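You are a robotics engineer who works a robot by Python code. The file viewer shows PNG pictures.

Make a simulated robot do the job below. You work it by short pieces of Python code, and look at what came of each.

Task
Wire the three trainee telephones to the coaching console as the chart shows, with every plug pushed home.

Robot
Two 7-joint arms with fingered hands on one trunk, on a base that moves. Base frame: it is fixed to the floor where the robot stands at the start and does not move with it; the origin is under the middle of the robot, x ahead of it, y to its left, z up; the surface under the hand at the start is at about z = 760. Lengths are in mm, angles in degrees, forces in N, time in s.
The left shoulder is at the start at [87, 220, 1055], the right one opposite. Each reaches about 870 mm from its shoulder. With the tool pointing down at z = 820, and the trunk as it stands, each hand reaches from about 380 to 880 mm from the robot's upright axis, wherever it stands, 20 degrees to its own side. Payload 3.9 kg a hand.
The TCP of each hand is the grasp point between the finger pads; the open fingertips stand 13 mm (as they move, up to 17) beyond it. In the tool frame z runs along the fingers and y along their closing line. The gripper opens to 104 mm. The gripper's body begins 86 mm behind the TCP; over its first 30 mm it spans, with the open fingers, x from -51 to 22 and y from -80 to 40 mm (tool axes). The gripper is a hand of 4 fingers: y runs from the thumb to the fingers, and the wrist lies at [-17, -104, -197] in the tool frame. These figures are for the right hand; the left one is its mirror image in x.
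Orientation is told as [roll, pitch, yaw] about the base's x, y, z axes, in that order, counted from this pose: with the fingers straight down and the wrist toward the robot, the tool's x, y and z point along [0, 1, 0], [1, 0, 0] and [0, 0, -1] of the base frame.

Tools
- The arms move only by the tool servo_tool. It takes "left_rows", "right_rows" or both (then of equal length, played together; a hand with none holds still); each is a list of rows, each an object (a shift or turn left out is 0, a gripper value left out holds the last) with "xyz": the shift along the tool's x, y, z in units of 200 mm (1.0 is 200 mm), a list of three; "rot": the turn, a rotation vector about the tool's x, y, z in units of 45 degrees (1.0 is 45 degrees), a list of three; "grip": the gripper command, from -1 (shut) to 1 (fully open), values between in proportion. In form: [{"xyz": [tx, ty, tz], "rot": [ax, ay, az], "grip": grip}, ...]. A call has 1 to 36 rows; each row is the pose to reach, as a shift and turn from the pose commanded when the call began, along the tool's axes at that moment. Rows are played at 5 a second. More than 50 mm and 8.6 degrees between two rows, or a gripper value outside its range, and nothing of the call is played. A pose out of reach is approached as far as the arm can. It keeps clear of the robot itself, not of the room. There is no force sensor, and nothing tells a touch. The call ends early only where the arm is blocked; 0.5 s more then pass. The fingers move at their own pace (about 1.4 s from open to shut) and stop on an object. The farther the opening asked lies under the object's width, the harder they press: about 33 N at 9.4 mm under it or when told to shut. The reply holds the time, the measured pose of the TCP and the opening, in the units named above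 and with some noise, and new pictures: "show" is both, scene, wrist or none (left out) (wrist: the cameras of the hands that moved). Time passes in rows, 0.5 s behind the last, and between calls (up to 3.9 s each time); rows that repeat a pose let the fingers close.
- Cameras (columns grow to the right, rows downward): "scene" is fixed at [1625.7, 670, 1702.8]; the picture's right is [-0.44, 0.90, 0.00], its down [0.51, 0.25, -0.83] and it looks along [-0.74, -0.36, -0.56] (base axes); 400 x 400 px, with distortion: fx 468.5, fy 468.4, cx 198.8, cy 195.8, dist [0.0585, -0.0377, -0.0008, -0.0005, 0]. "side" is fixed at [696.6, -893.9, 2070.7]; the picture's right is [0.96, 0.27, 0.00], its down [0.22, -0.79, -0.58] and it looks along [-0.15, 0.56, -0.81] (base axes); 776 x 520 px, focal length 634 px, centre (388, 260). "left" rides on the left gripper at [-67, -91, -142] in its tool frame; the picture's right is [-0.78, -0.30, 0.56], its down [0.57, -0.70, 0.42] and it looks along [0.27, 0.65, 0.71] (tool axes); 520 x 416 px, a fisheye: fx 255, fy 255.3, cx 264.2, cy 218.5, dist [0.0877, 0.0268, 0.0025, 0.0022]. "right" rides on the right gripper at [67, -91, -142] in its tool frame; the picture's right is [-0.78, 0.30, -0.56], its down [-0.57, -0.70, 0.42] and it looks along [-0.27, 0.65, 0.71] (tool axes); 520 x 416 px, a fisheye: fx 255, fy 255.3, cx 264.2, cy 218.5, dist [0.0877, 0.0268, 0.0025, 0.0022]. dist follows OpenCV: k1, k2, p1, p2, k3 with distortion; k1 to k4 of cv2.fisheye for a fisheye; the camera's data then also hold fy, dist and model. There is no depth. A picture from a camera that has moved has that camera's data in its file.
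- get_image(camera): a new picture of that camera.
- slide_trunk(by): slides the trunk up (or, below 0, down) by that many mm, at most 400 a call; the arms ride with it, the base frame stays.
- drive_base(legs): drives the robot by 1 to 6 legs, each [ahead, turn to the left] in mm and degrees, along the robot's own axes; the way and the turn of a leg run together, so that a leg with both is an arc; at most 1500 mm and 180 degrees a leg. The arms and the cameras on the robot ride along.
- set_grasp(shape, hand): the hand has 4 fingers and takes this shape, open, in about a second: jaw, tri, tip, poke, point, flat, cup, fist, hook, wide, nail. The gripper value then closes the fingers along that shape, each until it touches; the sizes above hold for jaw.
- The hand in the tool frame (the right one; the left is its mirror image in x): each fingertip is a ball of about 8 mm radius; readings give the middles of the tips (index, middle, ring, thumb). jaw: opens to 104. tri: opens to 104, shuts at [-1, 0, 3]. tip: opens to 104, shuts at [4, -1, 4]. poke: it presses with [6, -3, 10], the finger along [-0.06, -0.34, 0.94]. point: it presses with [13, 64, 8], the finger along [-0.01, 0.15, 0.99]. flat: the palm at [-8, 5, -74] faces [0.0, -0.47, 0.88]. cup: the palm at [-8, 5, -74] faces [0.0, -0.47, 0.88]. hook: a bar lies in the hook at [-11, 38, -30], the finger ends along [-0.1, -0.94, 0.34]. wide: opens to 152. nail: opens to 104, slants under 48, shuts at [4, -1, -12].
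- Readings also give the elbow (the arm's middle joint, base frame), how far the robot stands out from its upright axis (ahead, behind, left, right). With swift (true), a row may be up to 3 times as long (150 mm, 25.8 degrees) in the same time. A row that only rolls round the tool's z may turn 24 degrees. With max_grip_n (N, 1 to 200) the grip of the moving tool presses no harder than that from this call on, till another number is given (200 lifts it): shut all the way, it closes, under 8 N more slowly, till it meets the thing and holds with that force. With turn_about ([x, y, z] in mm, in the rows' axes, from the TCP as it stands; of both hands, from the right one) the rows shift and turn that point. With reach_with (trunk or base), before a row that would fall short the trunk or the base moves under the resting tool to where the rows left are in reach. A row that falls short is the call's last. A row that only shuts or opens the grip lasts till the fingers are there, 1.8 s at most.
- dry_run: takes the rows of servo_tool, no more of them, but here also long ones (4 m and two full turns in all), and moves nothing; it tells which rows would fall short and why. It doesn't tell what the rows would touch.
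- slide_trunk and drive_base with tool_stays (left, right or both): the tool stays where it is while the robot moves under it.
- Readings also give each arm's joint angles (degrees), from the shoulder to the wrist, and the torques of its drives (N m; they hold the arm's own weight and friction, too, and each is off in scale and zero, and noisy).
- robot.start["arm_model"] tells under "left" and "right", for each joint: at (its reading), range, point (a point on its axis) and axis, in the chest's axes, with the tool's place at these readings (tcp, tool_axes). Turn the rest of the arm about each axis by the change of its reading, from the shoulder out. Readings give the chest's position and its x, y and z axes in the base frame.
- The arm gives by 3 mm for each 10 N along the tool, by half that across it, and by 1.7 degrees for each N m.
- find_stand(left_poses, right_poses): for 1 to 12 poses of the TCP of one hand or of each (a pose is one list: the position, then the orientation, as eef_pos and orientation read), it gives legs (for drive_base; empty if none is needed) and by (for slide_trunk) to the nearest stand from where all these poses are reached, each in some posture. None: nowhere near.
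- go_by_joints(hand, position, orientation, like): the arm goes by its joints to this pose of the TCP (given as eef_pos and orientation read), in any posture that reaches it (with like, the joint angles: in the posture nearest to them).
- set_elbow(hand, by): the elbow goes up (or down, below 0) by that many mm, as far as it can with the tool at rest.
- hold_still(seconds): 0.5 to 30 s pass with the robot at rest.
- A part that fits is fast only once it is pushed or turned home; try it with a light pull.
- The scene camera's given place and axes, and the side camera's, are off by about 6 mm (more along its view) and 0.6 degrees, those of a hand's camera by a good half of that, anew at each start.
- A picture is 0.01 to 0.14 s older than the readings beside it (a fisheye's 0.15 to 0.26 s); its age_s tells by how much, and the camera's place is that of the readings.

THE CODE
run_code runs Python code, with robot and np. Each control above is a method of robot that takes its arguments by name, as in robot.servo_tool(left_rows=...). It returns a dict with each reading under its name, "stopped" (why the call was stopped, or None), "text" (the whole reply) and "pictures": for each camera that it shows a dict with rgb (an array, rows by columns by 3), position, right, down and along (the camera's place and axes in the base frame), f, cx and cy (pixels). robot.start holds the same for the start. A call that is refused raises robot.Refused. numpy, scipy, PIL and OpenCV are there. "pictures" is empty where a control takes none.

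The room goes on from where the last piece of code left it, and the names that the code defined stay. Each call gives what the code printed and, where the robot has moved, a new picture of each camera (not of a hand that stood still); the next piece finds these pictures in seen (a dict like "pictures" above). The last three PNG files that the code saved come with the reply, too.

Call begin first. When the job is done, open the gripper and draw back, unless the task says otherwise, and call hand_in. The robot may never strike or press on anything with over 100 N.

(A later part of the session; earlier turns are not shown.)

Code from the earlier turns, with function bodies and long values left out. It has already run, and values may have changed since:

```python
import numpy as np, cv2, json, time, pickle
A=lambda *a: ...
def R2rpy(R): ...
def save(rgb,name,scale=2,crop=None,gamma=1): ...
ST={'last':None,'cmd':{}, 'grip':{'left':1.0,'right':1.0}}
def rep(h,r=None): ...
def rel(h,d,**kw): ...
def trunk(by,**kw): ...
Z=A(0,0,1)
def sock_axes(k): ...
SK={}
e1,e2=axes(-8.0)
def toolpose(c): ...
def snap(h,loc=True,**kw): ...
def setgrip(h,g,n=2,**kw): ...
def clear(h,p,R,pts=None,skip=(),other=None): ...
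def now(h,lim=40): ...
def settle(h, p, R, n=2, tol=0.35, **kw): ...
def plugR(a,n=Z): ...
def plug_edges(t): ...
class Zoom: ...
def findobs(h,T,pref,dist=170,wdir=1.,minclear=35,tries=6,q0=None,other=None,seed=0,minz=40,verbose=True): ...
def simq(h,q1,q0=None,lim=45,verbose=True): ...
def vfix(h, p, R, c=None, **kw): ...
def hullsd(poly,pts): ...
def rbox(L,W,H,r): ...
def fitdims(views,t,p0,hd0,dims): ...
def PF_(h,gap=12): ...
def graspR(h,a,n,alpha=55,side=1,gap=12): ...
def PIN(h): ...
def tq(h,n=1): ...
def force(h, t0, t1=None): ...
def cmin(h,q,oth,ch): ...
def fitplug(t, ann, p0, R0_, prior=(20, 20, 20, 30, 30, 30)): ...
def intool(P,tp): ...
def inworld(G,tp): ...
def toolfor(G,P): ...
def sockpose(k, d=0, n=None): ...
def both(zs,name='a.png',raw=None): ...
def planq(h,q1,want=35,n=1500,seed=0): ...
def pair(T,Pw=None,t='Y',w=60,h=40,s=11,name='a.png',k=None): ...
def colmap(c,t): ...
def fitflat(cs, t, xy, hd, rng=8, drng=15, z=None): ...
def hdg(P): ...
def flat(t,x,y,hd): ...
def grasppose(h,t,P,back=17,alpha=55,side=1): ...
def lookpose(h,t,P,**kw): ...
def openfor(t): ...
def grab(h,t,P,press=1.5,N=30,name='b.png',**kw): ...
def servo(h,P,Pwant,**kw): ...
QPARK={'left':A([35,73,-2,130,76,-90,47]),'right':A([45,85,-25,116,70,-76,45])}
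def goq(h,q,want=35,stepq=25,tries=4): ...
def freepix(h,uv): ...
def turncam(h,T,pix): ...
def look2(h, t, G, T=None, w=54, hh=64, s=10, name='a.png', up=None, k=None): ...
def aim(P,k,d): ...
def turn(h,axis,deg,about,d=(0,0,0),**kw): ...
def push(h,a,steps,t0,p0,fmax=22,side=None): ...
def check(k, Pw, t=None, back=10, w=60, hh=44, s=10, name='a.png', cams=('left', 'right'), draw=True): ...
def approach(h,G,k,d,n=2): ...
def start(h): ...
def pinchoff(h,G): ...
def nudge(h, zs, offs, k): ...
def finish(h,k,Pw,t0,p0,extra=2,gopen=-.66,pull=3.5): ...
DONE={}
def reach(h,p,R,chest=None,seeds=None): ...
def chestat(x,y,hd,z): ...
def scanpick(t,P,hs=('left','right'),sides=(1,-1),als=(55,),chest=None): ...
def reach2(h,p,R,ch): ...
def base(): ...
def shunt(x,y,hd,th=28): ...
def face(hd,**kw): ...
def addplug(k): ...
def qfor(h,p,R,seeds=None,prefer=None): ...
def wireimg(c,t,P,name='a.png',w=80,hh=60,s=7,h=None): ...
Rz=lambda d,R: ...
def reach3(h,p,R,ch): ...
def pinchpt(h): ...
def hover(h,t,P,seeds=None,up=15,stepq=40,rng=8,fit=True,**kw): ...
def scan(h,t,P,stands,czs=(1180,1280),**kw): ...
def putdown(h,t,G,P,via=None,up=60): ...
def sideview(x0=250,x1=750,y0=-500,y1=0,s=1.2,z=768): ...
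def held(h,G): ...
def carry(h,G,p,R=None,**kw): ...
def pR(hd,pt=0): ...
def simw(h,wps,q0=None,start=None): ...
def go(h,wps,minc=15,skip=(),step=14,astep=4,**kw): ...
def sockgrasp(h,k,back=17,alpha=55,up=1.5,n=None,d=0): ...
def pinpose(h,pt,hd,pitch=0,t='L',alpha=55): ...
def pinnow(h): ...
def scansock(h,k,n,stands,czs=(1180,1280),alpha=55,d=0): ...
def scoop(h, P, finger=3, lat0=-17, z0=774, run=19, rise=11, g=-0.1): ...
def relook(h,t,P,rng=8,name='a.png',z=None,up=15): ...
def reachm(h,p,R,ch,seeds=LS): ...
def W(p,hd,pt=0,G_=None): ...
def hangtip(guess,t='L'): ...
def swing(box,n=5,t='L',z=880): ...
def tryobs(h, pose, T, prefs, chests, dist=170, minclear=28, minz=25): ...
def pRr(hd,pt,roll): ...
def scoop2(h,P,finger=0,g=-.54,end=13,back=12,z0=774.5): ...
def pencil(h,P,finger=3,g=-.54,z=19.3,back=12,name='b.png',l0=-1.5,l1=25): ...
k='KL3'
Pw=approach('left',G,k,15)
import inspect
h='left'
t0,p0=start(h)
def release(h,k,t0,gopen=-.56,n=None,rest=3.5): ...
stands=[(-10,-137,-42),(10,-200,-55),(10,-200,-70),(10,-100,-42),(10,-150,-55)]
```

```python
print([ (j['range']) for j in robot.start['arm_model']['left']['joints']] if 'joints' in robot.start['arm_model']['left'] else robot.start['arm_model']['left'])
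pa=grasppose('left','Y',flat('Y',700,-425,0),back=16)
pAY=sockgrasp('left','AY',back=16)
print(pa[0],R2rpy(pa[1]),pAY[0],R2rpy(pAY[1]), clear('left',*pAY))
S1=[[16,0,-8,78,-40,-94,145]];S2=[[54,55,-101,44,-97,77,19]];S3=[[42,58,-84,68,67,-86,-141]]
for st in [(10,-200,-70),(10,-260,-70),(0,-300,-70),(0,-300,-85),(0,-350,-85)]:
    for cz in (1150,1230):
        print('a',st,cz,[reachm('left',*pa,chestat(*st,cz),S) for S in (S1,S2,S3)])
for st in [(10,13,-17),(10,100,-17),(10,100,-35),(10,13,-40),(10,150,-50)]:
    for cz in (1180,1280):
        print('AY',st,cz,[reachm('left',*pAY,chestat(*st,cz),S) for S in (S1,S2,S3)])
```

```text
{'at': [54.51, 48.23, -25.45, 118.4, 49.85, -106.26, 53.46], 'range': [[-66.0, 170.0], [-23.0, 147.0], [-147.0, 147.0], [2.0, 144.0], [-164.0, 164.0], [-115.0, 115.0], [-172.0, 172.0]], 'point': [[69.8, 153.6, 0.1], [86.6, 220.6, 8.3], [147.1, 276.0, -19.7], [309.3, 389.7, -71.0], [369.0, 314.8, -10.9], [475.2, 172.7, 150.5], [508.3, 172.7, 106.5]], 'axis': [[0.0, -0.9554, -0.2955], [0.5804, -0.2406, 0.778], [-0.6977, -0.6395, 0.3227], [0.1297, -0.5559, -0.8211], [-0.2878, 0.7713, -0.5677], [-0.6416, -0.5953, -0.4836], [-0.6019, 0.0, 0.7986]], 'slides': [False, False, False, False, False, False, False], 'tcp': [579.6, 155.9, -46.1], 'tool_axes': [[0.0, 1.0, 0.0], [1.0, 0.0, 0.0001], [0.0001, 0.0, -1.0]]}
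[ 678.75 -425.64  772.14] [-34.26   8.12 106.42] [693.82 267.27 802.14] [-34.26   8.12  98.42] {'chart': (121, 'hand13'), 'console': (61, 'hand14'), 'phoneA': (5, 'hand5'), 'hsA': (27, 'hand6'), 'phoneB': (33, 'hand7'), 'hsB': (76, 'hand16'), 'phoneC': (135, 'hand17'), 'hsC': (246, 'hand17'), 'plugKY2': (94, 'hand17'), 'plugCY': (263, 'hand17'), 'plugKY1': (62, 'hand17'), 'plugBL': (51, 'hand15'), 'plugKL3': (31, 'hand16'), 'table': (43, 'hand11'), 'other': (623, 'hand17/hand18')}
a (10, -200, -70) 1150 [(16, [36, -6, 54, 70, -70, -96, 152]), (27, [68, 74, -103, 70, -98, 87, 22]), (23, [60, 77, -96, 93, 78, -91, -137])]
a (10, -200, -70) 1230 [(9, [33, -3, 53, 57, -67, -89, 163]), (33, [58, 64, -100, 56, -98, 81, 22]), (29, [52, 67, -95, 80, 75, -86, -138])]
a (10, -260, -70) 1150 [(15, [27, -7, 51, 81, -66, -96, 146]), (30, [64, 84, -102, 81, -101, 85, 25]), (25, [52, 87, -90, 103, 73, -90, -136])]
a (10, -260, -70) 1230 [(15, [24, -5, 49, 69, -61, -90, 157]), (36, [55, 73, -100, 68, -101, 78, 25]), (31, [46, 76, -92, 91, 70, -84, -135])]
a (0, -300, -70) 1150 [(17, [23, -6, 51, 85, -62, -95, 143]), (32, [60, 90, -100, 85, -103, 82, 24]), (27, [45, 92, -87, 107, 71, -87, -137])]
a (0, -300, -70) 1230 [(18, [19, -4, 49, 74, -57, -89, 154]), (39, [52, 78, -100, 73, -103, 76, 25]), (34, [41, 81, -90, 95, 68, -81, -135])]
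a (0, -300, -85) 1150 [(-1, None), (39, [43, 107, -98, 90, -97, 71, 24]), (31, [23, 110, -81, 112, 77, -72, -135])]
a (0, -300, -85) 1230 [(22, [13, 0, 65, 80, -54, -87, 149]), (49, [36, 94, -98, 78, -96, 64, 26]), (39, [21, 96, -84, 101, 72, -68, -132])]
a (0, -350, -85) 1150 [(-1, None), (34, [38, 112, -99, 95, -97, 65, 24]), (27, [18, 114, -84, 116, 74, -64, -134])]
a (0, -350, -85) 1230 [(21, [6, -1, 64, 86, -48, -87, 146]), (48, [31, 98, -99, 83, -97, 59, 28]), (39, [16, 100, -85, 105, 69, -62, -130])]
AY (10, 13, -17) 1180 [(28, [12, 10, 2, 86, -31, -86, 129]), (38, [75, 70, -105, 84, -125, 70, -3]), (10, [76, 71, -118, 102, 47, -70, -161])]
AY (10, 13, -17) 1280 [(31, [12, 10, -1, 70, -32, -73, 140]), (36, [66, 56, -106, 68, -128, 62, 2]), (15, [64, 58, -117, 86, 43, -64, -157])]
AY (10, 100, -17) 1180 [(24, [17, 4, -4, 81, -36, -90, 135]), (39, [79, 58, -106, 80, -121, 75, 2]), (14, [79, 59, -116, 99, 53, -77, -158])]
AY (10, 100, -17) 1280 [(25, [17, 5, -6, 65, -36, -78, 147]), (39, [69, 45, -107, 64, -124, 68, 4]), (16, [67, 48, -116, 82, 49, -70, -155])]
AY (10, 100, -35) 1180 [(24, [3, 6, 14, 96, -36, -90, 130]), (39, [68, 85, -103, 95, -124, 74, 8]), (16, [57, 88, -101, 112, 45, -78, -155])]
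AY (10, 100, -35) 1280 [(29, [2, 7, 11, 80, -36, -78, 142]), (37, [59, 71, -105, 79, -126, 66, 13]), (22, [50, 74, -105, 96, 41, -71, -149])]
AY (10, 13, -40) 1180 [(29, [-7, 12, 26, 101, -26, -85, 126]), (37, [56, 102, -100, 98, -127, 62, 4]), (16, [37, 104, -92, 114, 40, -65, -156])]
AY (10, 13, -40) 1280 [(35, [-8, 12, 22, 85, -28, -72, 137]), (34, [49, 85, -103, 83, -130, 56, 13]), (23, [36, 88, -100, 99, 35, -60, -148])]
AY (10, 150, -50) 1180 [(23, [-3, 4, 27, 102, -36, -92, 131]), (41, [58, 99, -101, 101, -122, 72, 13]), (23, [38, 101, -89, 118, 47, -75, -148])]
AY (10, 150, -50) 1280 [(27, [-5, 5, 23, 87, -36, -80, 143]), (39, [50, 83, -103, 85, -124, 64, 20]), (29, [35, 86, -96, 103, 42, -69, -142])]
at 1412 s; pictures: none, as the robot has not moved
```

```python
for st in [(10,-200,-70),(10,-200,-55),(10,-137,-55),(-10,-137,-42)]:
    for cz in (1230,1300):
        ch=chestat(*st,cz)
        print(st,cz,reachm('left',*grasppose('left','L',flat('L',660,-295,-25)),ch,S2),[reachm('left',*grasppose('left','L',flat('L',390,-310,hd_)),ch,S2) for hd_ in (-50,-75,-100,-130)])
c_=shunt.__code__; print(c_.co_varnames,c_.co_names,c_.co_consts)
c_=goq.__code__; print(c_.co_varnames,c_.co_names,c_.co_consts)
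print(ST['last']['text'][-900:])
```

```text
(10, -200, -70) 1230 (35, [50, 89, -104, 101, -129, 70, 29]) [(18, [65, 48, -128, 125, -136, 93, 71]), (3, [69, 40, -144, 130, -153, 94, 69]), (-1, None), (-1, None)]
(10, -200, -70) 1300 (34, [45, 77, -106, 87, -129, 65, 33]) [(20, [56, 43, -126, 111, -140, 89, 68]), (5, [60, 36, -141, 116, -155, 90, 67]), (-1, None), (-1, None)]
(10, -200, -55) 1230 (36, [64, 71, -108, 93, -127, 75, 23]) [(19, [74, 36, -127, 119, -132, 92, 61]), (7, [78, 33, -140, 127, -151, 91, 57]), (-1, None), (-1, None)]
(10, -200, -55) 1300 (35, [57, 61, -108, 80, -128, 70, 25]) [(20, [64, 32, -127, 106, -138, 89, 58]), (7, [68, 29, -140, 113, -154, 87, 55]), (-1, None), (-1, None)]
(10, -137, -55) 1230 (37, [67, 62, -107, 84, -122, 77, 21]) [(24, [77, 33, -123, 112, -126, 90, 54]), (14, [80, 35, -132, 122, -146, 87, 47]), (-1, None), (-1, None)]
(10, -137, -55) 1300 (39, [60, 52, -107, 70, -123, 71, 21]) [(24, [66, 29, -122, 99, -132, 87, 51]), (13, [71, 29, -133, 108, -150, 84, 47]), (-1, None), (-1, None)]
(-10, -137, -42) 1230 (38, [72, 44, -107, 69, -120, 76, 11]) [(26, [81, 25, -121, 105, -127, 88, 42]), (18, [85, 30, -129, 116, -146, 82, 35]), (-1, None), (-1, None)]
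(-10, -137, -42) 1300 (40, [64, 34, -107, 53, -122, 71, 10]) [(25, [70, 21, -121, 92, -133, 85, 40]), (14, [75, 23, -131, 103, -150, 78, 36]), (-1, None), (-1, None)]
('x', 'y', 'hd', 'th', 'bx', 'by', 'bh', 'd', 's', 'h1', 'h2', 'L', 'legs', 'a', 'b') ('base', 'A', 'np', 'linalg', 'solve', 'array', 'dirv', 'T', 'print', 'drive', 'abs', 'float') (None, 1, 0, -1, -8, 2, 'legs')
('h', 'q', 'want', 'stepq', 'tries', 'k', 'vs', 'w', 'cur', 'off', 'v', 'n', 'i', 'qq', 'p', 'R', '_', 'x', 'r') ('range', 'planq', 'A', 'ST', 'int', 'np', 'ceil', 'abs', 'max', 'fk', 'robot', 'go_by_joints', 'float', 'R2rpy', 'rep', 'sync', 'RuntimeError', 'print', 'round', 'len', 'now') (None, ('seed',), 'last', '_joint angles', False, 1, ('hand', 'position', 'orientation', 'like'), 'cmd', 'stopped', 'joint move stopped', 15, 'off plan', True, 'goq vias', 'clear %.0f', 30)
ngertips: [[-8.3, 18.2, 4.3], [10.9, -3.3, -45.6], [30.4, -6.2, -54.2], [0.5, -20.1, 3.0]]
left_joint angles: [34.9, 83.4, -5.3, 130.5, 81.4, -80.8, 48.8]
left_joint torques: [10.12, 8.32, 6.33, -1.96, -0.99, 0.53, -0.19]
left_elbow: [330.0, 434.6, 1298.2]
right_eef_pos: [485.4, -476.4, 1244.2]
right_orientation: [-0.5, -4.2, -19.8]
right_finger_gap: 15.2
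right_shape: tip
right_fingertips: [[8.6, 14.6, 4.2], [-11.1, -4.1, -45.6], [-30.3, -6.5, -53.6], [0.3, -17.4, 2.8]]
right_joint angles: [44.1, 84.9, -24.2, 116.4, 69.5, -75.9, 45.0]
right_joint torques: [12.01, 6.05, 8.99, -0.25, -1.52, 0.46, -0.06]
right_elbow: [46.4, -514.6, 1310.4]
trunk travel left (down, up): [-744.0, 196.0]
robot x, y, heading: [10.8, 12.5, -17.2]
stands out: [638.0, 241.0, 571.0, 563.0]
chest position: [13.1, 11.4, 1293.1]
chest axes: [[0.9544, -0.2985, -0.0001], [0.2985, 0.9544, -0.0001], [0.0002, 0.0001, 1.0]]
at 1412 s; pictures: none, as the robot has not moved
```

```python
stands=[(10,13,-17),(10,100,-20),(10,100,-35),(10,13,-35)]
print('s2'); scan('right','L',flat('L',660,-295,-25),stands)
for hd_ in (100,140):
    print('down',hd_); scan('right','L',flat('L',380,-295,hd_),stands+[(10,-100,0)])
print('CL'); scansock('right','CL',None,stands)
```

```text
s2
right {'phoneC': (14, 'hand16'), 'hsC': (14, 'hand18'), 'plugCY': (20, 'hand15'), 'table': (14, 'hand11')}
  [10, 13, -17] 1180 [(6, [55, -16, -7, 20, -40, -84, 166]), (16, [76, 2, -94, 18, -121, 81, -12])]
  [10, 13, -17] 1280 [(-1, None), (-1, None)]
  [10, 100, -20] 1180 [(8, [61, -11, -7, 10, -36, -75, 163]), (15, [54, -8, 11, 37, 130, 82, -39])]
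  [10, 100, -20] 1280 [(-1, None), (-1, None)]
  [10, 100, -35] 1180 [(-1, None), (-1, None)]
  [10, 100, -35] 1280 [(-1, None), (-1, None)]
  [10, 13, -35] 1180 [(-1, None), (-1, None)]
  [10, 13, -35] 1280 [(-1, None), (-1, None)]
down 100
right {'table': (14, 'hand11')}
  [10, 13, -17] 1180 [(27, [51, 85, -100, 117, 45, -1, 73]), (35, [44, 84, -94, 108, -6, 7, 121])]
  [10, 13, -17] 1280 [(48, [33, 70, -89, 95, 17, 6, 93]), (51, [30, 69, -85, 92, 1, 8, 106])]
  [10, 100, -20] 1180 [(40, [4, 62, -22, 104, 88, -47, 8]), (44, [43, 81, -89, 92, -14, 23, 128])]
  [10, 100, -20] 1280 [(56, [7, 51, -29, 87, 89, -43, -5]), (57, [35, 67, -87, 75, -6, 24, 114])]
  [10, 100, -35] 1180 [(51, [27, 47, -39, 93, 84, -54, 7]), (36, [62, 60, -102, 79, -19, 28, 136])]
  [10, 100, -35] 1280 [(59, [27, 37, -42, 74, 86, -48, -8]), (48, [50, 46, -98, 60, -14, 30, 123])]
  [10, 13, -35] 1180 [(38, [22, 45, -44, 105, 69, -50, 22]), (35, [68, 58, -111, 93, -12, 12, 134])]
  [10, 13, -35] 1280 [(55, [22, 37, -48, 88, 72, -42, 9]), (43, [53, 47, -104, 76, -8, 15, 122])]
  [10, -100, 0] 1180 [(19, [-12, 87, -47, 125, -12, -11, 122]), (23, [22, 95, -66, 121, -139, 7, -95])]
  [10, -100, 0] 1280 [(38, [-9, 68, -52, 105, -20, -6, 118]), (32, [-16, 63, -43, 111, 13, -13, 80])]
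down 140
right {'table': (14, 'hand11')}
  [10, 13, -17] 1180 [(47, [22, 56, -35, 96, 100, -68, -20]), (47, [49, 67, -87, 79, -36, 50, 125])]
  [10, 13, -17] 1280 [(50, [23, 45, -40, 78, 97, -65, -32]), (56, [44, 54, -90, 60, -29, 50, 113])]
  [10, 100, -20] 1180 [(46, [39, 60, -52, 77, 118, -69, -36]), (51, [51, 62, -86, 60, -33, 64, 117])]
  [10, 100, -20] 1280 [(41, [33, 41, -40, 55, 102, -74, -46]), (36, [45, 47, -68, 53, 128, -64, -52])]
  [10, 100, -35] 1180 [(41, [59, 37, -67, 57, 119, -73, -41]), (35, [62, 35, -93, 37, -33, 72, 115])]
  [10, 100, -35] 1280 [(-1, None), (-1, None)]
  [10, 13, -35] 1180 [(50, [54, 39, -66, 77, 112, -64, -26]), (46, [62, 39, -93, 58, -38, 59, 126])]
  [10, 13, -35] 1280 [(44, [45, 22, -54, 53, 98, -69, -39]), (36, [58, 26, -81, 50, 127, -59, -46])]
  [10, -100, 0] 1180 [(25, [-4, 66, -23, 118, 92, -51, -4]), (40, [36, 85, -85, 104, -30, 28, 126])]
  [10, -100, 0] 1280 [(41, [0, 56, -33, 102, 90, -48, -15]), (55, [31, 71, -88, 88, -21, 27, 111])]
CL
right CL  {'phoneB': (33, 'hand7'), 'hsB': (42, 'hand7'), 'phoneC': (7, 'hand5'), 'hsC': (37, 'hand1'), 'plugKY2': (30, 'hand16'), 'plugKY1': (30, 'hand16'), 'table': (44, 'hand11')}
    (10, 100, -20) 1180 [(7, [55, -16, -52, 35, -5, -91, 165]), (15, [82, -7, -96, 26, -123, 81, -15])]
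at 1412 s; pictures: none, as the robot has not moved
```

```python
pCL=sockgrasp('left','CL',back=16); print(clear('left',*pCL))
for st in [(10,13,-17),(10,-60,-30),(10,-137,-30),(10,-137,-42),(10,-200,-42),(10,-137,-55)]:
    for cz in (1180,1280):
        print('CL',st,cz,[reachm('left',*pCL,chestat(*st,cz),S) for S in (S1,S2)])
keep=ST['last']
r=dict(keep); r['left_joint angles']=[70,45,-107,70,-122,74,10]; ST['last']=r
try:
    o=tryobs('left',pCL,SK['CL']-e1*14,[(-.45,-.8,.35),(-.6,.7,.35)],[(10,-60,-30,1200),(10,-137,-42,1200)])
finally: ST['last']=keep
```

```text
{'chart': (265, 'hand13'), 'console': (61, 'hand14'), 'phoneA': (257, 'hand2'), 'hsA': (265, 'hand2'), 'phoneB': (37, 'hand2'), 'hsB': (45, 'hand2'), 'phoneC': (6, 'hand5'), 'hsC': (37, 'hand6'), 'plugKY2': (46, 'hand14'), 'plugCY': (41, 'hand7'), 'plugKY1': (63, 'hand13'), 'plugBL': (165, 'hand2'), 'plugKL3': (184, 'hand2'), 'table': (44, 'hand11'), 'other': (349, 'hand17/hand5')}
CL (10, 13, -17) 1180 [(10, [34, -12, -22, 56, -37, -101, 158]), (28, [85, 18, -106, 54, -109, 87, 6])]
CL (10, 13, -17) 1280 [(-1, None), (27, [71, 5, -102, 30, -120, 80, 1])]
CL (10, -60, -30) 1180 [(15, [14, -6, -6, 84, -48, -99, 144]), (29, [82, 51, -109, 84, -113, 85, 17])]
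CL (10, -60, -30) 1280 [(16, [13, -4, -7, 68, -45, -88, 156]), (36, [70, 41, -108, 68, -118, 79, 18])]
CL (10, -137, -30) 1180 [(18, [6, -2, -2, 94, -45, -96, 137]), (32, [79, 65, -108, 94, -120, 83, 16])]
CL (10, -137, -30) 1280 [(22, [5, 0, -4, 79, -43, -85, 150]), (38, [68, 53, -109, 79, -124, 76, 19])]
CL (10, -137, -42) 1180 [(19, [-2, -1, 10, 103, -44, -96, 135]), (32, [71, 83, -106, 103, -122, 82, 20])]
CL (10, -137, -42) 1280 [(23, [-4, 1, 7, 88, -42, -85, 148]), (38, [61, 69, -107, 88, -125, 74, 25])]
CL (10, -200, -42) 1180 [(22, [-8, 2, 14, 108, -38, -93, 132]), (36, [65, 93, -104, 108, -127, 78, 17])]
CL (10, -200, -42) 1280 [(26, [-10, 4, 11, 92, -38, -81, 145]), (34, [57, 77, -106, 92, -130, 70, 24])]
CL (10, -137, -55) 1180 [(20, [-11, -1, 22, 111, -40, -95, 134]), (33, [58, 101, -102, 110, -123, 77, 22])]
CL (10, -137, -55) 1280 [(22, [-13, 0, 19, 95, -39, -83, 147]), (38, [50, 84, -104, 95, -126, 69, 30])]
chest (10, -60, -30, 1200) worker err 0 margin 31 [  80.   49. -110.   81. -114.   84.   18.]
obs right cost 1.8 q [ 28.  12. -46.  84. 101. -63. 117.] cam [ 510. -255.  883.] d 249 dir [-0.58 -0.75  0.33] pix [ 80. 109.] {'console': (39, 'hand1'), 'table': (38, 'hand4'), 'other': (38, 'hand7/hand17')}
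obs right cost 13.3 q [ 26.  15. -75. 106.  -7. -75.  69.] cam [341. -69. 944.] d 344 dir [-0.91  0.    0.42] pix [240.  91.] {'table': (47, 'hand6'), 'other': (37, 'hand14/hand17')}
chest (10, -137, -42, 1200) worker err 0 margin 34 [  67.   80. -105.  101. -124.   81.   21.]
obs right cost 2.8 q [ 56.  -6. -79.  50.  14. -17.  39.] cam [ 481. -253.  897.] d 270 dir [-0.64 -0.68  0.36] pix [119.  74.] {'phoneC': (38, 'hand2'), 'hsC': (46, 'hand2'), 'table': (43, 'hand6'), 'other': (41, 'hand18/hand17')}
obs right cost 13.1 q [ 35.  -8. -88.  88.  -1. -72.  63.] cam [333. -50. 942.] d 351 dir [-0.91  0.06  0.4 ] pix [287. 113.] {'table': (47, 'hand6'), 'other': (38, 'hand14/hand17')}
at 1412 s; pictures: none, as the robot has not moved
```

```python
shunt(-10,-137,-42); print(base())
trunk(1230-ST['last']['chest position'][2])
h='left'; t='L'
P,c=hover(h,t,flat('L',660,-295,-25),seeds=[[16,0,-8,70,-40,-88,150]],up=15,rng=16)
print(P[0],hdg(P)); rep(h)
```

```text
legs [-160.64  160.87]
base [-3.2, -138.1, -41.5] None
[  -3.2 -138.1  -41.5]
trunk [-2.9, -138.8, 1233.2] None
qfor [  11.   -7.   -7.   96.  -50. -102.  133.] margin 13
off plan [ 28.  61.  -6. 122.  48. -86.  70.] [30.5, 77.7, -14.2, 122.9, 57.6, -73.8, 78.2]
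off plan [ 24.  50. -12. 114.  22. -83.  96.] [27.0, 65.5, -21.3, 115.6, 31.5, -76.7, 108.0]
goq vias 0 clear -30
left t 1428.9 pos [ 604.5 -267.8  903.3] rpy [-34.6   7.1  79.1] gap 24.9 err [ 1.4   1.18 -1.02] [-0.06 -0.16 -0.18] 
   q [  11.9    5.6  -16.5   98.   -36.6 -109.7  140.5] elbow [275.6 -62.7 954.8] stopped None
left clear {}
left clear {}
loc left ['KL1', 'KP1', 'KP2', 'KY3'] shift [ 0.12 -0.43 -0.29] [ 0.04  0.   -0.02] rms 0.05
flat fit [ 659.51 -292.61  -24.46] score 0.85
[ 659.78 -292.74  768.25] -24.460374213727523
left t 1430.9 pos [ 602.2 -267.8  822.2] rpy [-34.4   7.   79.1] gap 24.9 err [-1.17  1.3   0.06] [ 0.09  0.02 -0.21] 
   q [  8.1   4.3 -17.3  88.2 -36.8 -99.3 148.4] elbow [256.1 -55.7 952.3] stopped None
at 1431 s; pictures: scene, right, left, side, a.png
```

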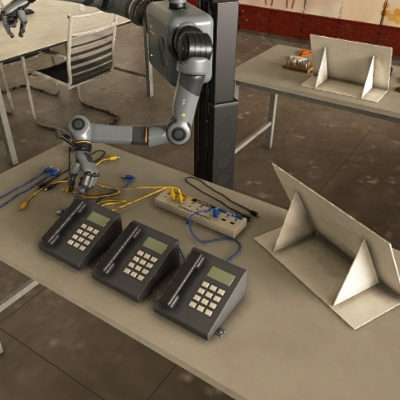

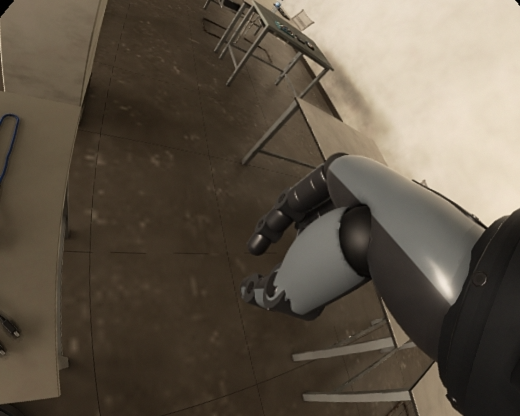

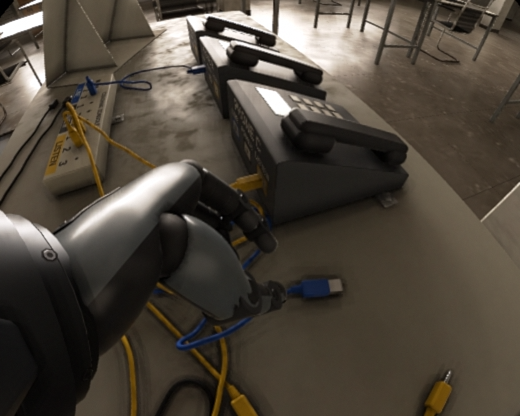

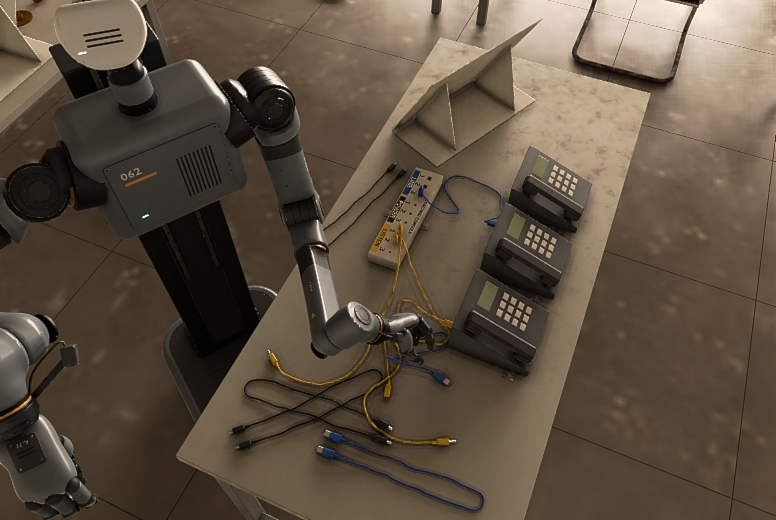

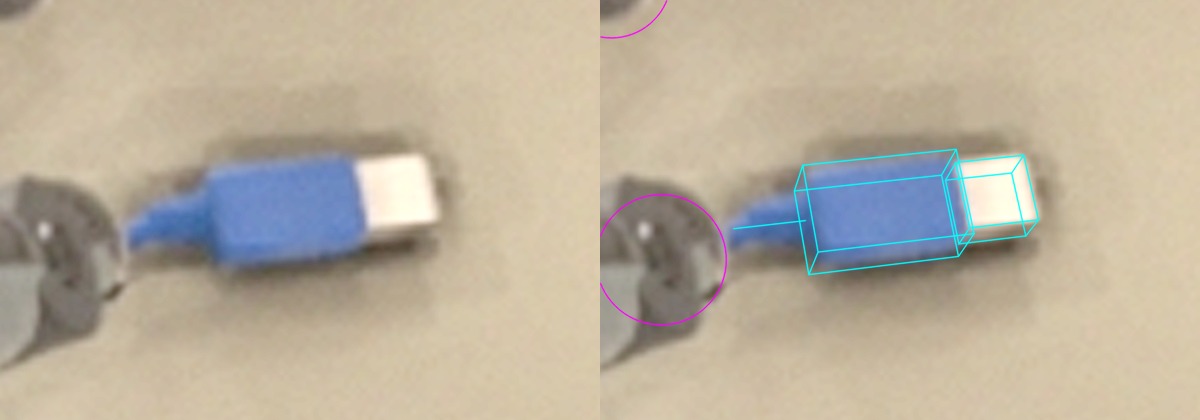

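```python
setgrip(h,-.58)
G=grab(h,t,P,back=16,press=1.6,lift=30)
```

```text
vfix d [ 36.36 -14.63 -28.37] [-0.24 -0.07  0.71]
vfix d [ -0.63  -0.49 -17.16] [ 0.11  0.13 -0.01]
vfix d [ 1.52  1.51 -5.31] [ 0.19  0.08 -0.18]
F [-0.12 -0.72  0.37]
tool off [1.87 1.63 0.16]
gaps 7.5 4.9 5.3
at 1443 s; pictures: scene, left, side, b.png
```

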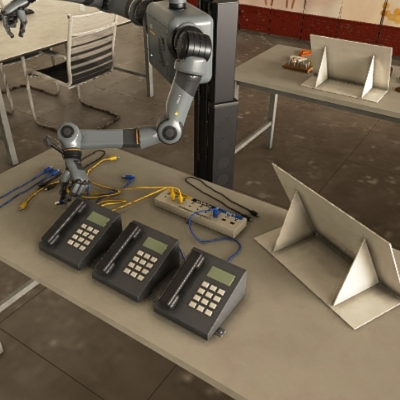

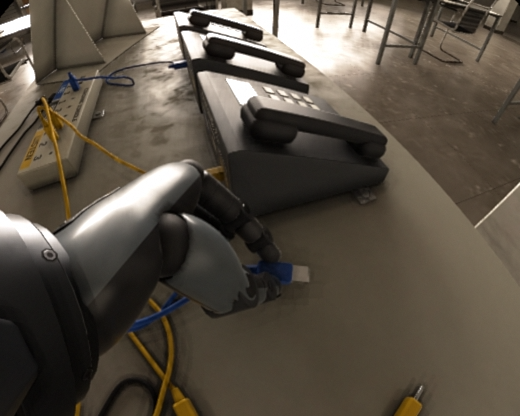

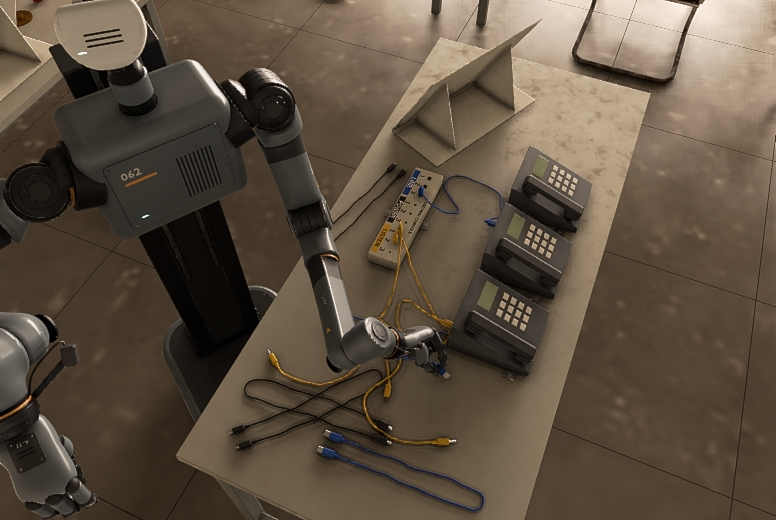

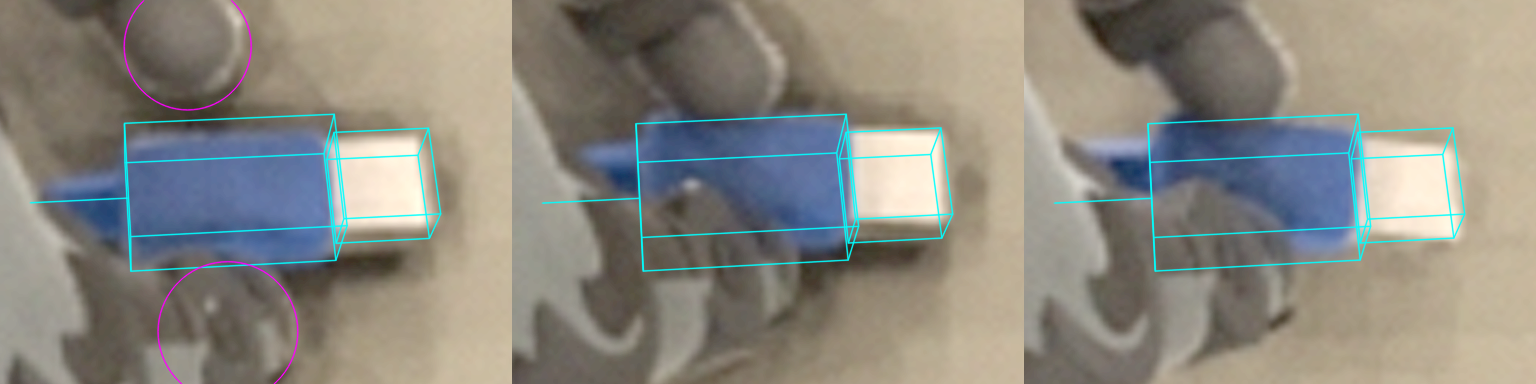

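```python
wps=[W((645,-310,835),-35),W((590,-345,865),-60),W((510,-355,865),-85),W((440,-335,845),-110),W((390,-310,815),-122)]
go(h,wps,step=14,astep=4)
print(ST['last']['left_finger_gap'])
c=snap(h); wireimg(c,t,inworld(G,toolpose(c)),h=h)
save(sideview(250,750,-500,0,1.6),'b.png',1)
```

```text
sim left err 0 margin 15 [-22.  45. -34. 129.  -4. -46.  92.] {'phoneC': (27, 'hand4')}
left t 1448.9 pos [ 401.8 -292.8  819.2] rpy [-34.3   7.  -17.7] gap 5.3 err [-0.45  0.99  0.15] [ 0.04  0.02 -0.23] 
   q [-22.9  43.4 -33.3 129.5  -2.8 -46.2  89.2] elbow [ 252.3  180.9 1023.8] stopped None
5.3
loc left ['CP'] shift [0.11 0.44 0.52] [ 0.02 -0.09  0.01] rms 0.01
at 1450 s; pictures: scene, left, side, a.png, b.png
```

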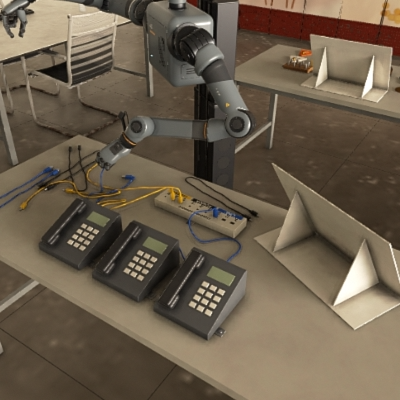

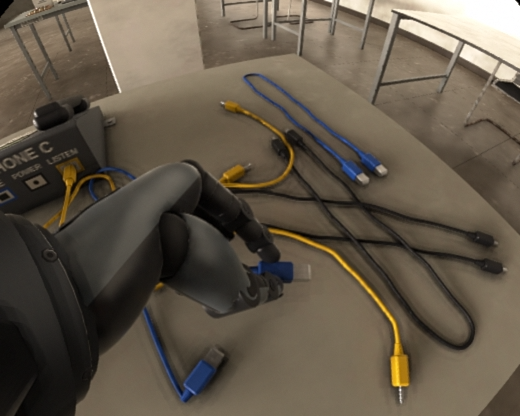

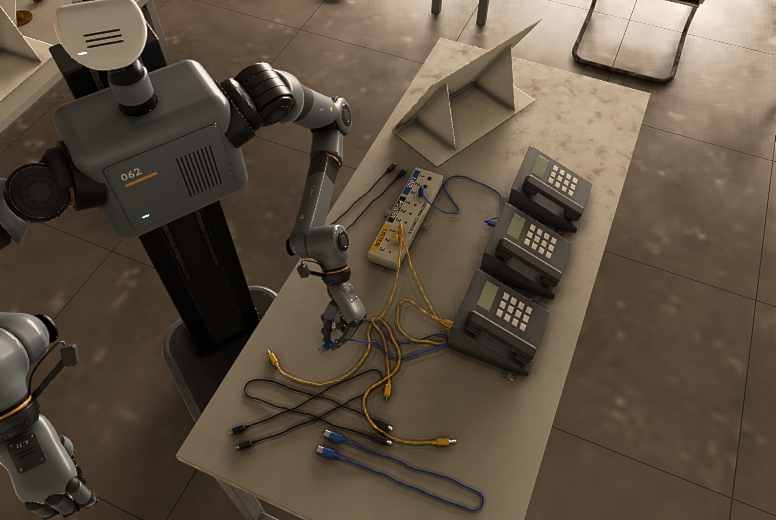

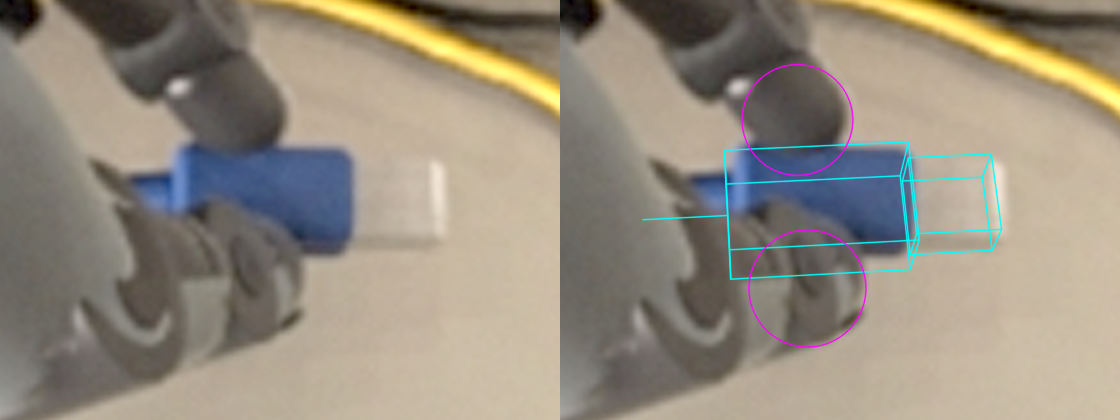

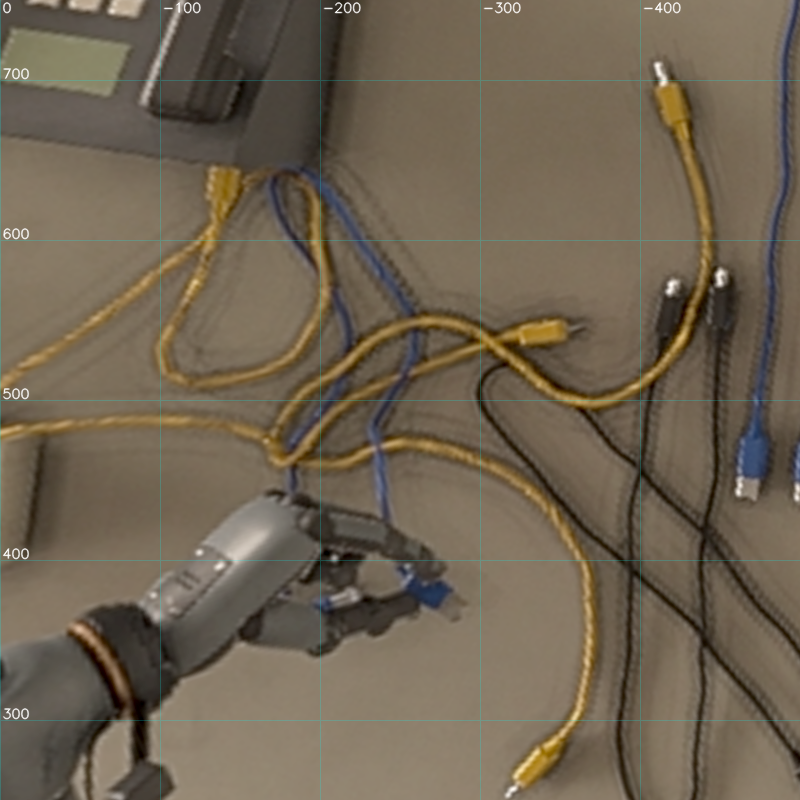

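```python
Pd=flat('L',372,-308,-122)
pp,Rp=toolfor(G,Pd)
go(h,[(pp+Z*9,Rp)],step=8,quiet=True)
vfix(h,pp+Z*1.5,Rp,step=3)
setgrip(h,-.55,n=4)
rel(h,Z*30,step=8,quiet=True); rel(h,Z*30,quiet=True)
c=snap(h); P,sc=fitflat([c],t,Pd[0],-122,rng=10); wireimg(c,t,P,h=h)
Ps2=P
go(h,[(ST['cmd'][h][0]+A(40,60,160),ST['cmd'][h][1])],quiet=True,step=25)
save(sideview(250,750,-500,0,1.6),'b.png',1)
```

```text
sim left err 0 margin 17 [-24.  42. -37. 123. -10. -41.  94.] {'table': (23, 'hand11')}
vfix d [ 0.16  0.15 -8.3 ] [-0.15  0.04  0.15]
loc left ['CL', 'CP'] shift [-0.1   0.01  0.85] [ 0.04 -0.09  0.02] rms 0.07
<string>:22: RuntimeWarning: Mean of empty slice.
numpy/_core/_methods.py:144: RuntimeWarning: invalid value encountered in scalar divide
  ret = ret.dtype.type(ret / rcount)
flat fit [ 410.53 -350.46 -121.77] score nan
sim left err 193 margin 2 [-59.  75.  20. 142.  27. -43.  99.] {}
left hand would fall short: row 2, 3 (row 2: joint 3, 4 at its end (1 is at the shoulder); short by 20.0 mm and 0.0 degrees; another posture of the arm reaches the last pose; with reach_with the robot looks for a place from which the rows are in reach)
left fingertips at the last pose, as now bent (base frame): [[439.0, -246.0, 992.0], [435.0, -198.0, 1025.0], [438.0, -178.0, 1021.0], [404.0, -227.0, 993.0]]
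Traceback (most recent call last):
  File "code210", line 9, in <module>
    go(h,[(ST['cmd'][h][0]+A(40,60,160),ST['cmd'][h][1])],quiet=True,step=25)
    ~~^^^^^^^^^^^^^^^^^^^^^^^^^^^^^^^^^^^^^^^^^^^^^^^^^^^^^^^^^^^^^^^^^^^^^^^
  File "code113", line 13, in go
    if bad or 'every row is in reach' not in r['text']: print(r['text'][:600]); raise RuntimeError('not played %s'%bad)
                                                                                ^^^^^^^^^^^^^^^^^^^^^^^^^^^^^^^^^^^^^^^
RuntimeError: not played {}
at 1456 s; pictures: scene, left, side, a.png
```

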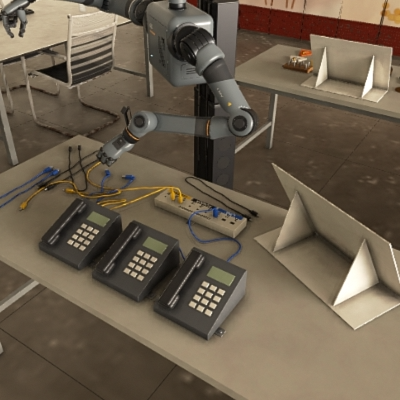

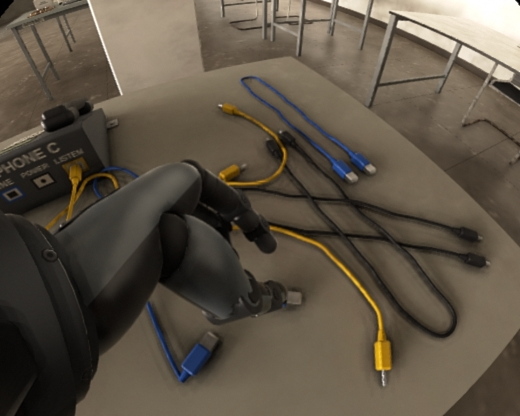

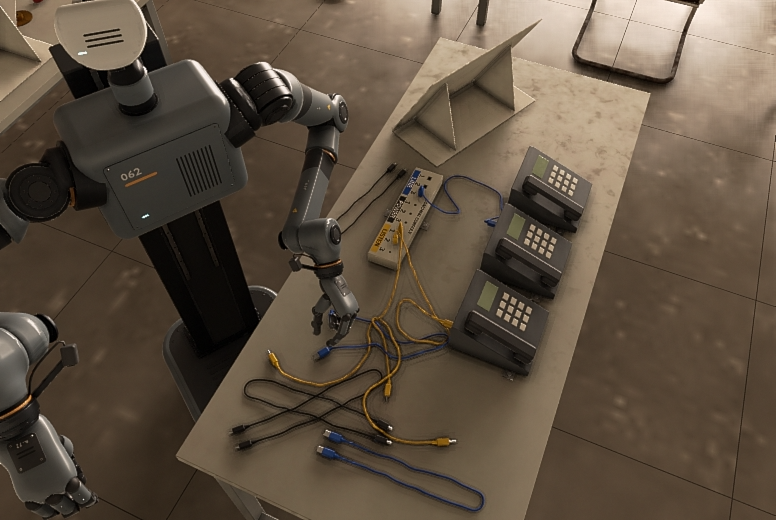

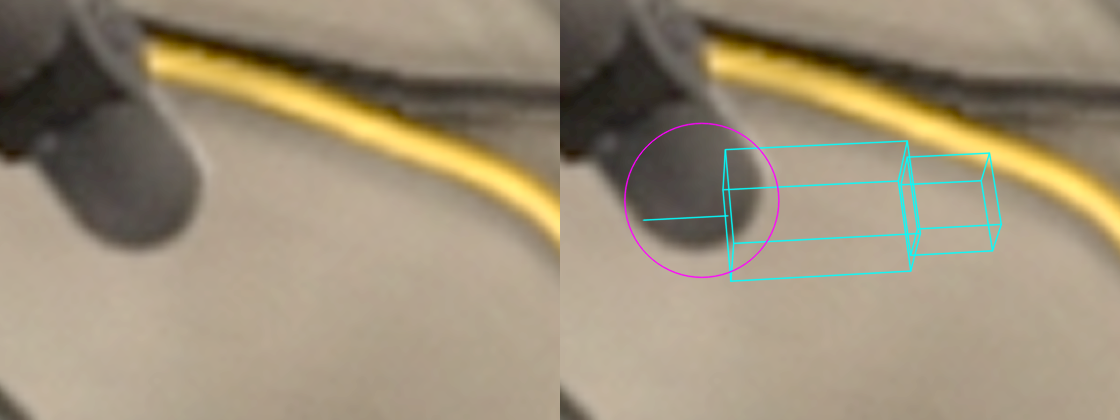

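```python
trunk(130)
pk,Rk=lookpose('left','Y',flat('Y',700,-425,0))
shunt(10,-215,-66); print(base()); now('left'); now('right')
save(sideview(250,800,-550,0,1.5),'b.png',1)
q=qfor('left',pk+Z*200,Rk,seeds=S2); print(q)
print(planq('left',q))
```

```text
trunk [-2.6, -138.8, 1359.1] None
legs [-65.68  92.61]
base [8.2, -214.2, -66.1] None
[   8.2 -214.2  -66.1]
left clear {}
right clear {}
qfor [  76.   74. -108.   81.  -97.   90.   29.] margin 25
[  75.52   74.29 -107.61   81.25  -96.66   90.41   29.4 ]
([array([  75.52,   74.29, -107.61,   81.25,  -96.66,   90.41,   29.4 ])], 35)
at 1467 s; pictures: scene, right, left, side, b.png
```

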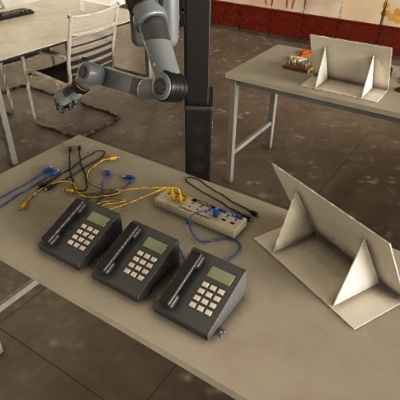

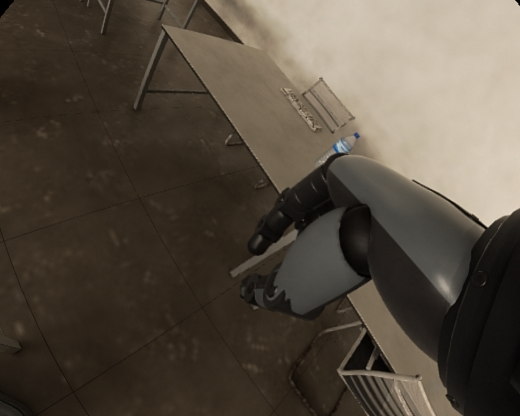

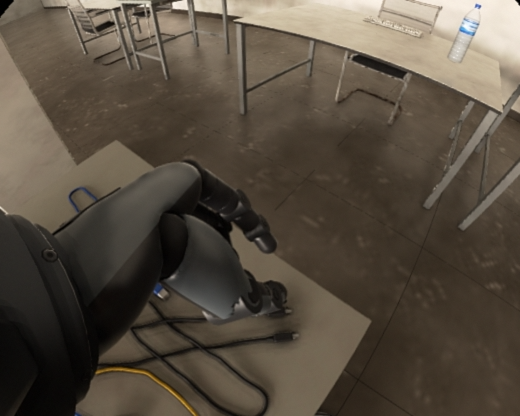

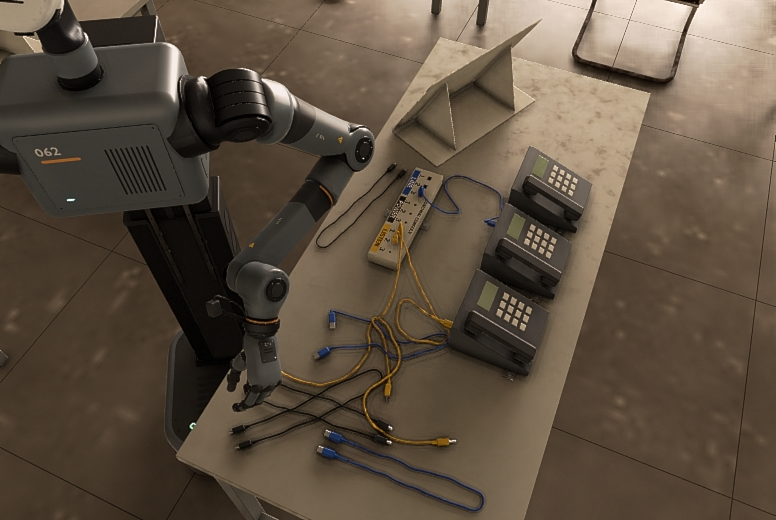

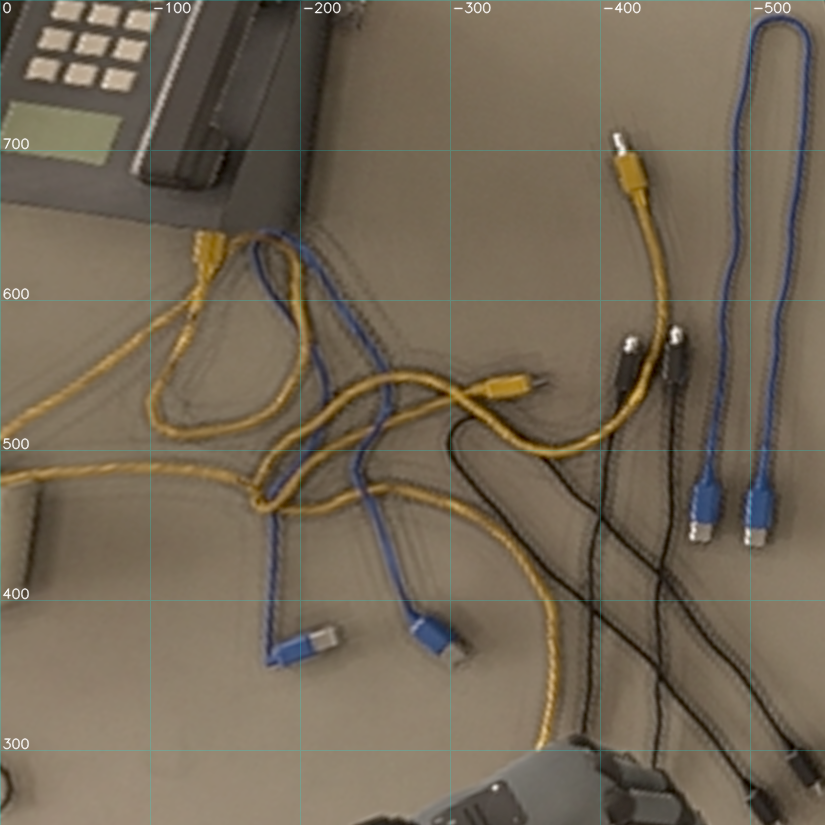

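```python
trunk(70)
q=qfor('left',pk+Z*260,Rk,seeds=S2)
goq('left',q,stepq=25)
trunk(1250-ST['last']['chest position'][2])
h='left'; t='Y'
setgrip(h,openfor(t))
go(h,[(pk+Z*10,Rk)],step=20)
P,c=relook(h,t,flat('Y',700,-425,5),rng=16,up=10)
print(P[0],hdg(P))
```

```text
trunk [11.0, -217.1, 1428.7] None
qfor [  74.   73. -107.   80.  -97.   90.   29.] margin 25
goq vias 0 clear 35
left t 1476.1 pos [ 637.3 -424.9 1066.9] rpy [-34.1   8.4 106.5] gap 23.7 err [ 1.22 -0.25 -0.39] [-0.31  0.07  0.05] 
   q [  72.4   73.5 -105.1   80.   -97.9   89.8   29.5] elbow [ 532.8 -273.1 1455.9] stopped None
left clear {}
trunk [10.5, -216.7, 1248.1] None
sim left err 0 margin 27 [  66.   65. -106.   70.  -98.   84.   29.] {}
left t 1480.9 pos [ 638.6 -425.8  818.1] rpy [-34.5   7.7 106.4] gap 20.9 err [ 0.85 -0.16  0.96] [ 0.48 -0.11  0.01] 
   q [  66.    64.7 -105.3   69.7  -98.2   85.    29.4] elbow [ 523.4 -296.6 1226.5] stopped None
loc left ['KY3'] shift [ 0.52  0.15 -0.05] [-0.    0.08  0.05] rms 0.01
flat fit [ 697.75 -423.86   17.82] score 0.61
[ 698.89 -423.49  768.1 ] 17.819674771033906
at 1483 s; pictures: scene, right, left, side, a.png
```

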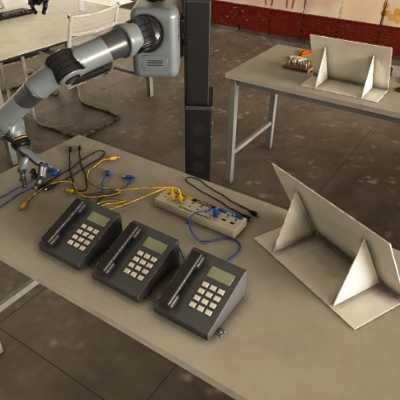

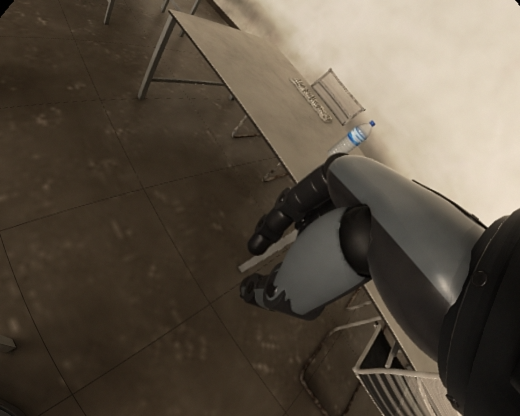

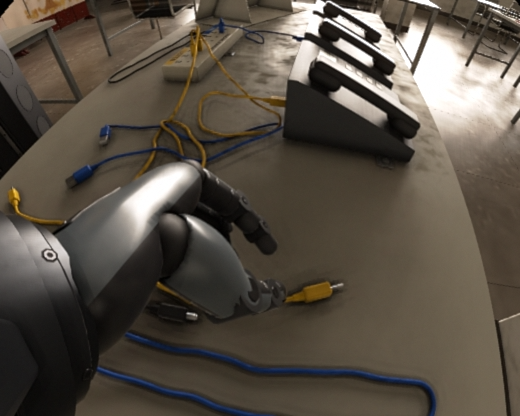

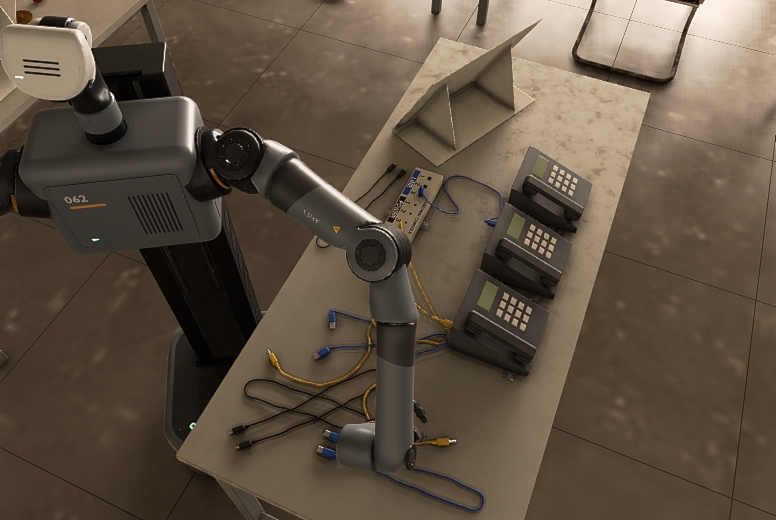

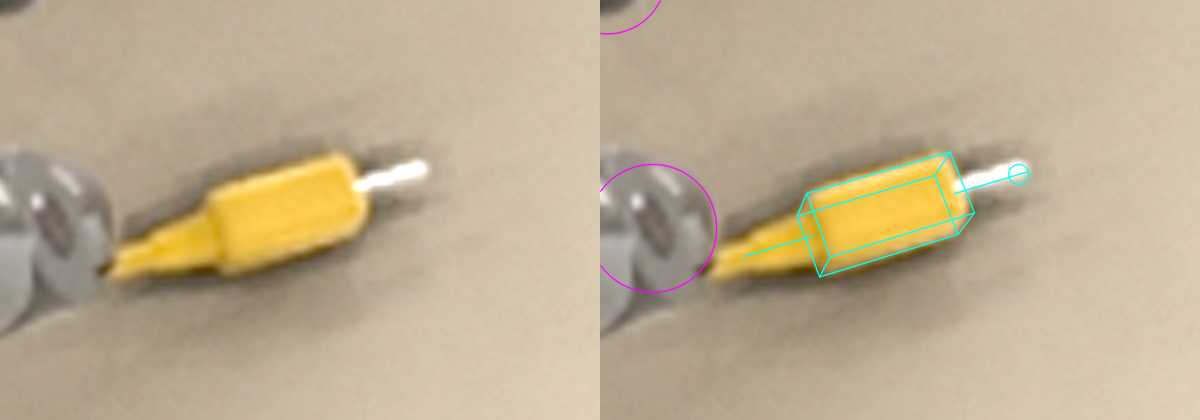

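```python
pg=grasppose(h,t,P,back=16); print(simw(h,[lookpose(h,t,P),pg])[:3])
q,me,mm,_=simw(h,[lookpose(h,t,P),pg]); assert me<1 and mm>8
P,c=relook(h,t,P,rng=5,up=10)
setgrip(h,-.62)
G=grab(h,t,P,back=16,press=1.6,lift=30)
```

```text
(array([  57.54,   48.39, -102.  ,   31.84,  -86.6 ,   86.62,   21.29]), np.float64(6.915081000543741e-13), 25.242196794513404)
no sockets seen
flat fit [ 698.15 -425.75   17.85] score 0.60
vfix d [ 38.3   10.06 -23.78] [-0.54  0.06 -0.04]
vfix d [  1.89   1.71 -18.38] [-0.09  0.18 -0.17]
vfix d [-0.74 -1.98 -6.32] [ 0.14 -0.24  0.45]
F [-0.9  -0.06  2.94]
tool off [-0.19 -1.5  -1.17]
gaps 7.1 6.4 7.5
at 1496 s; pictures: scene, left, side, a.png, b.png
```

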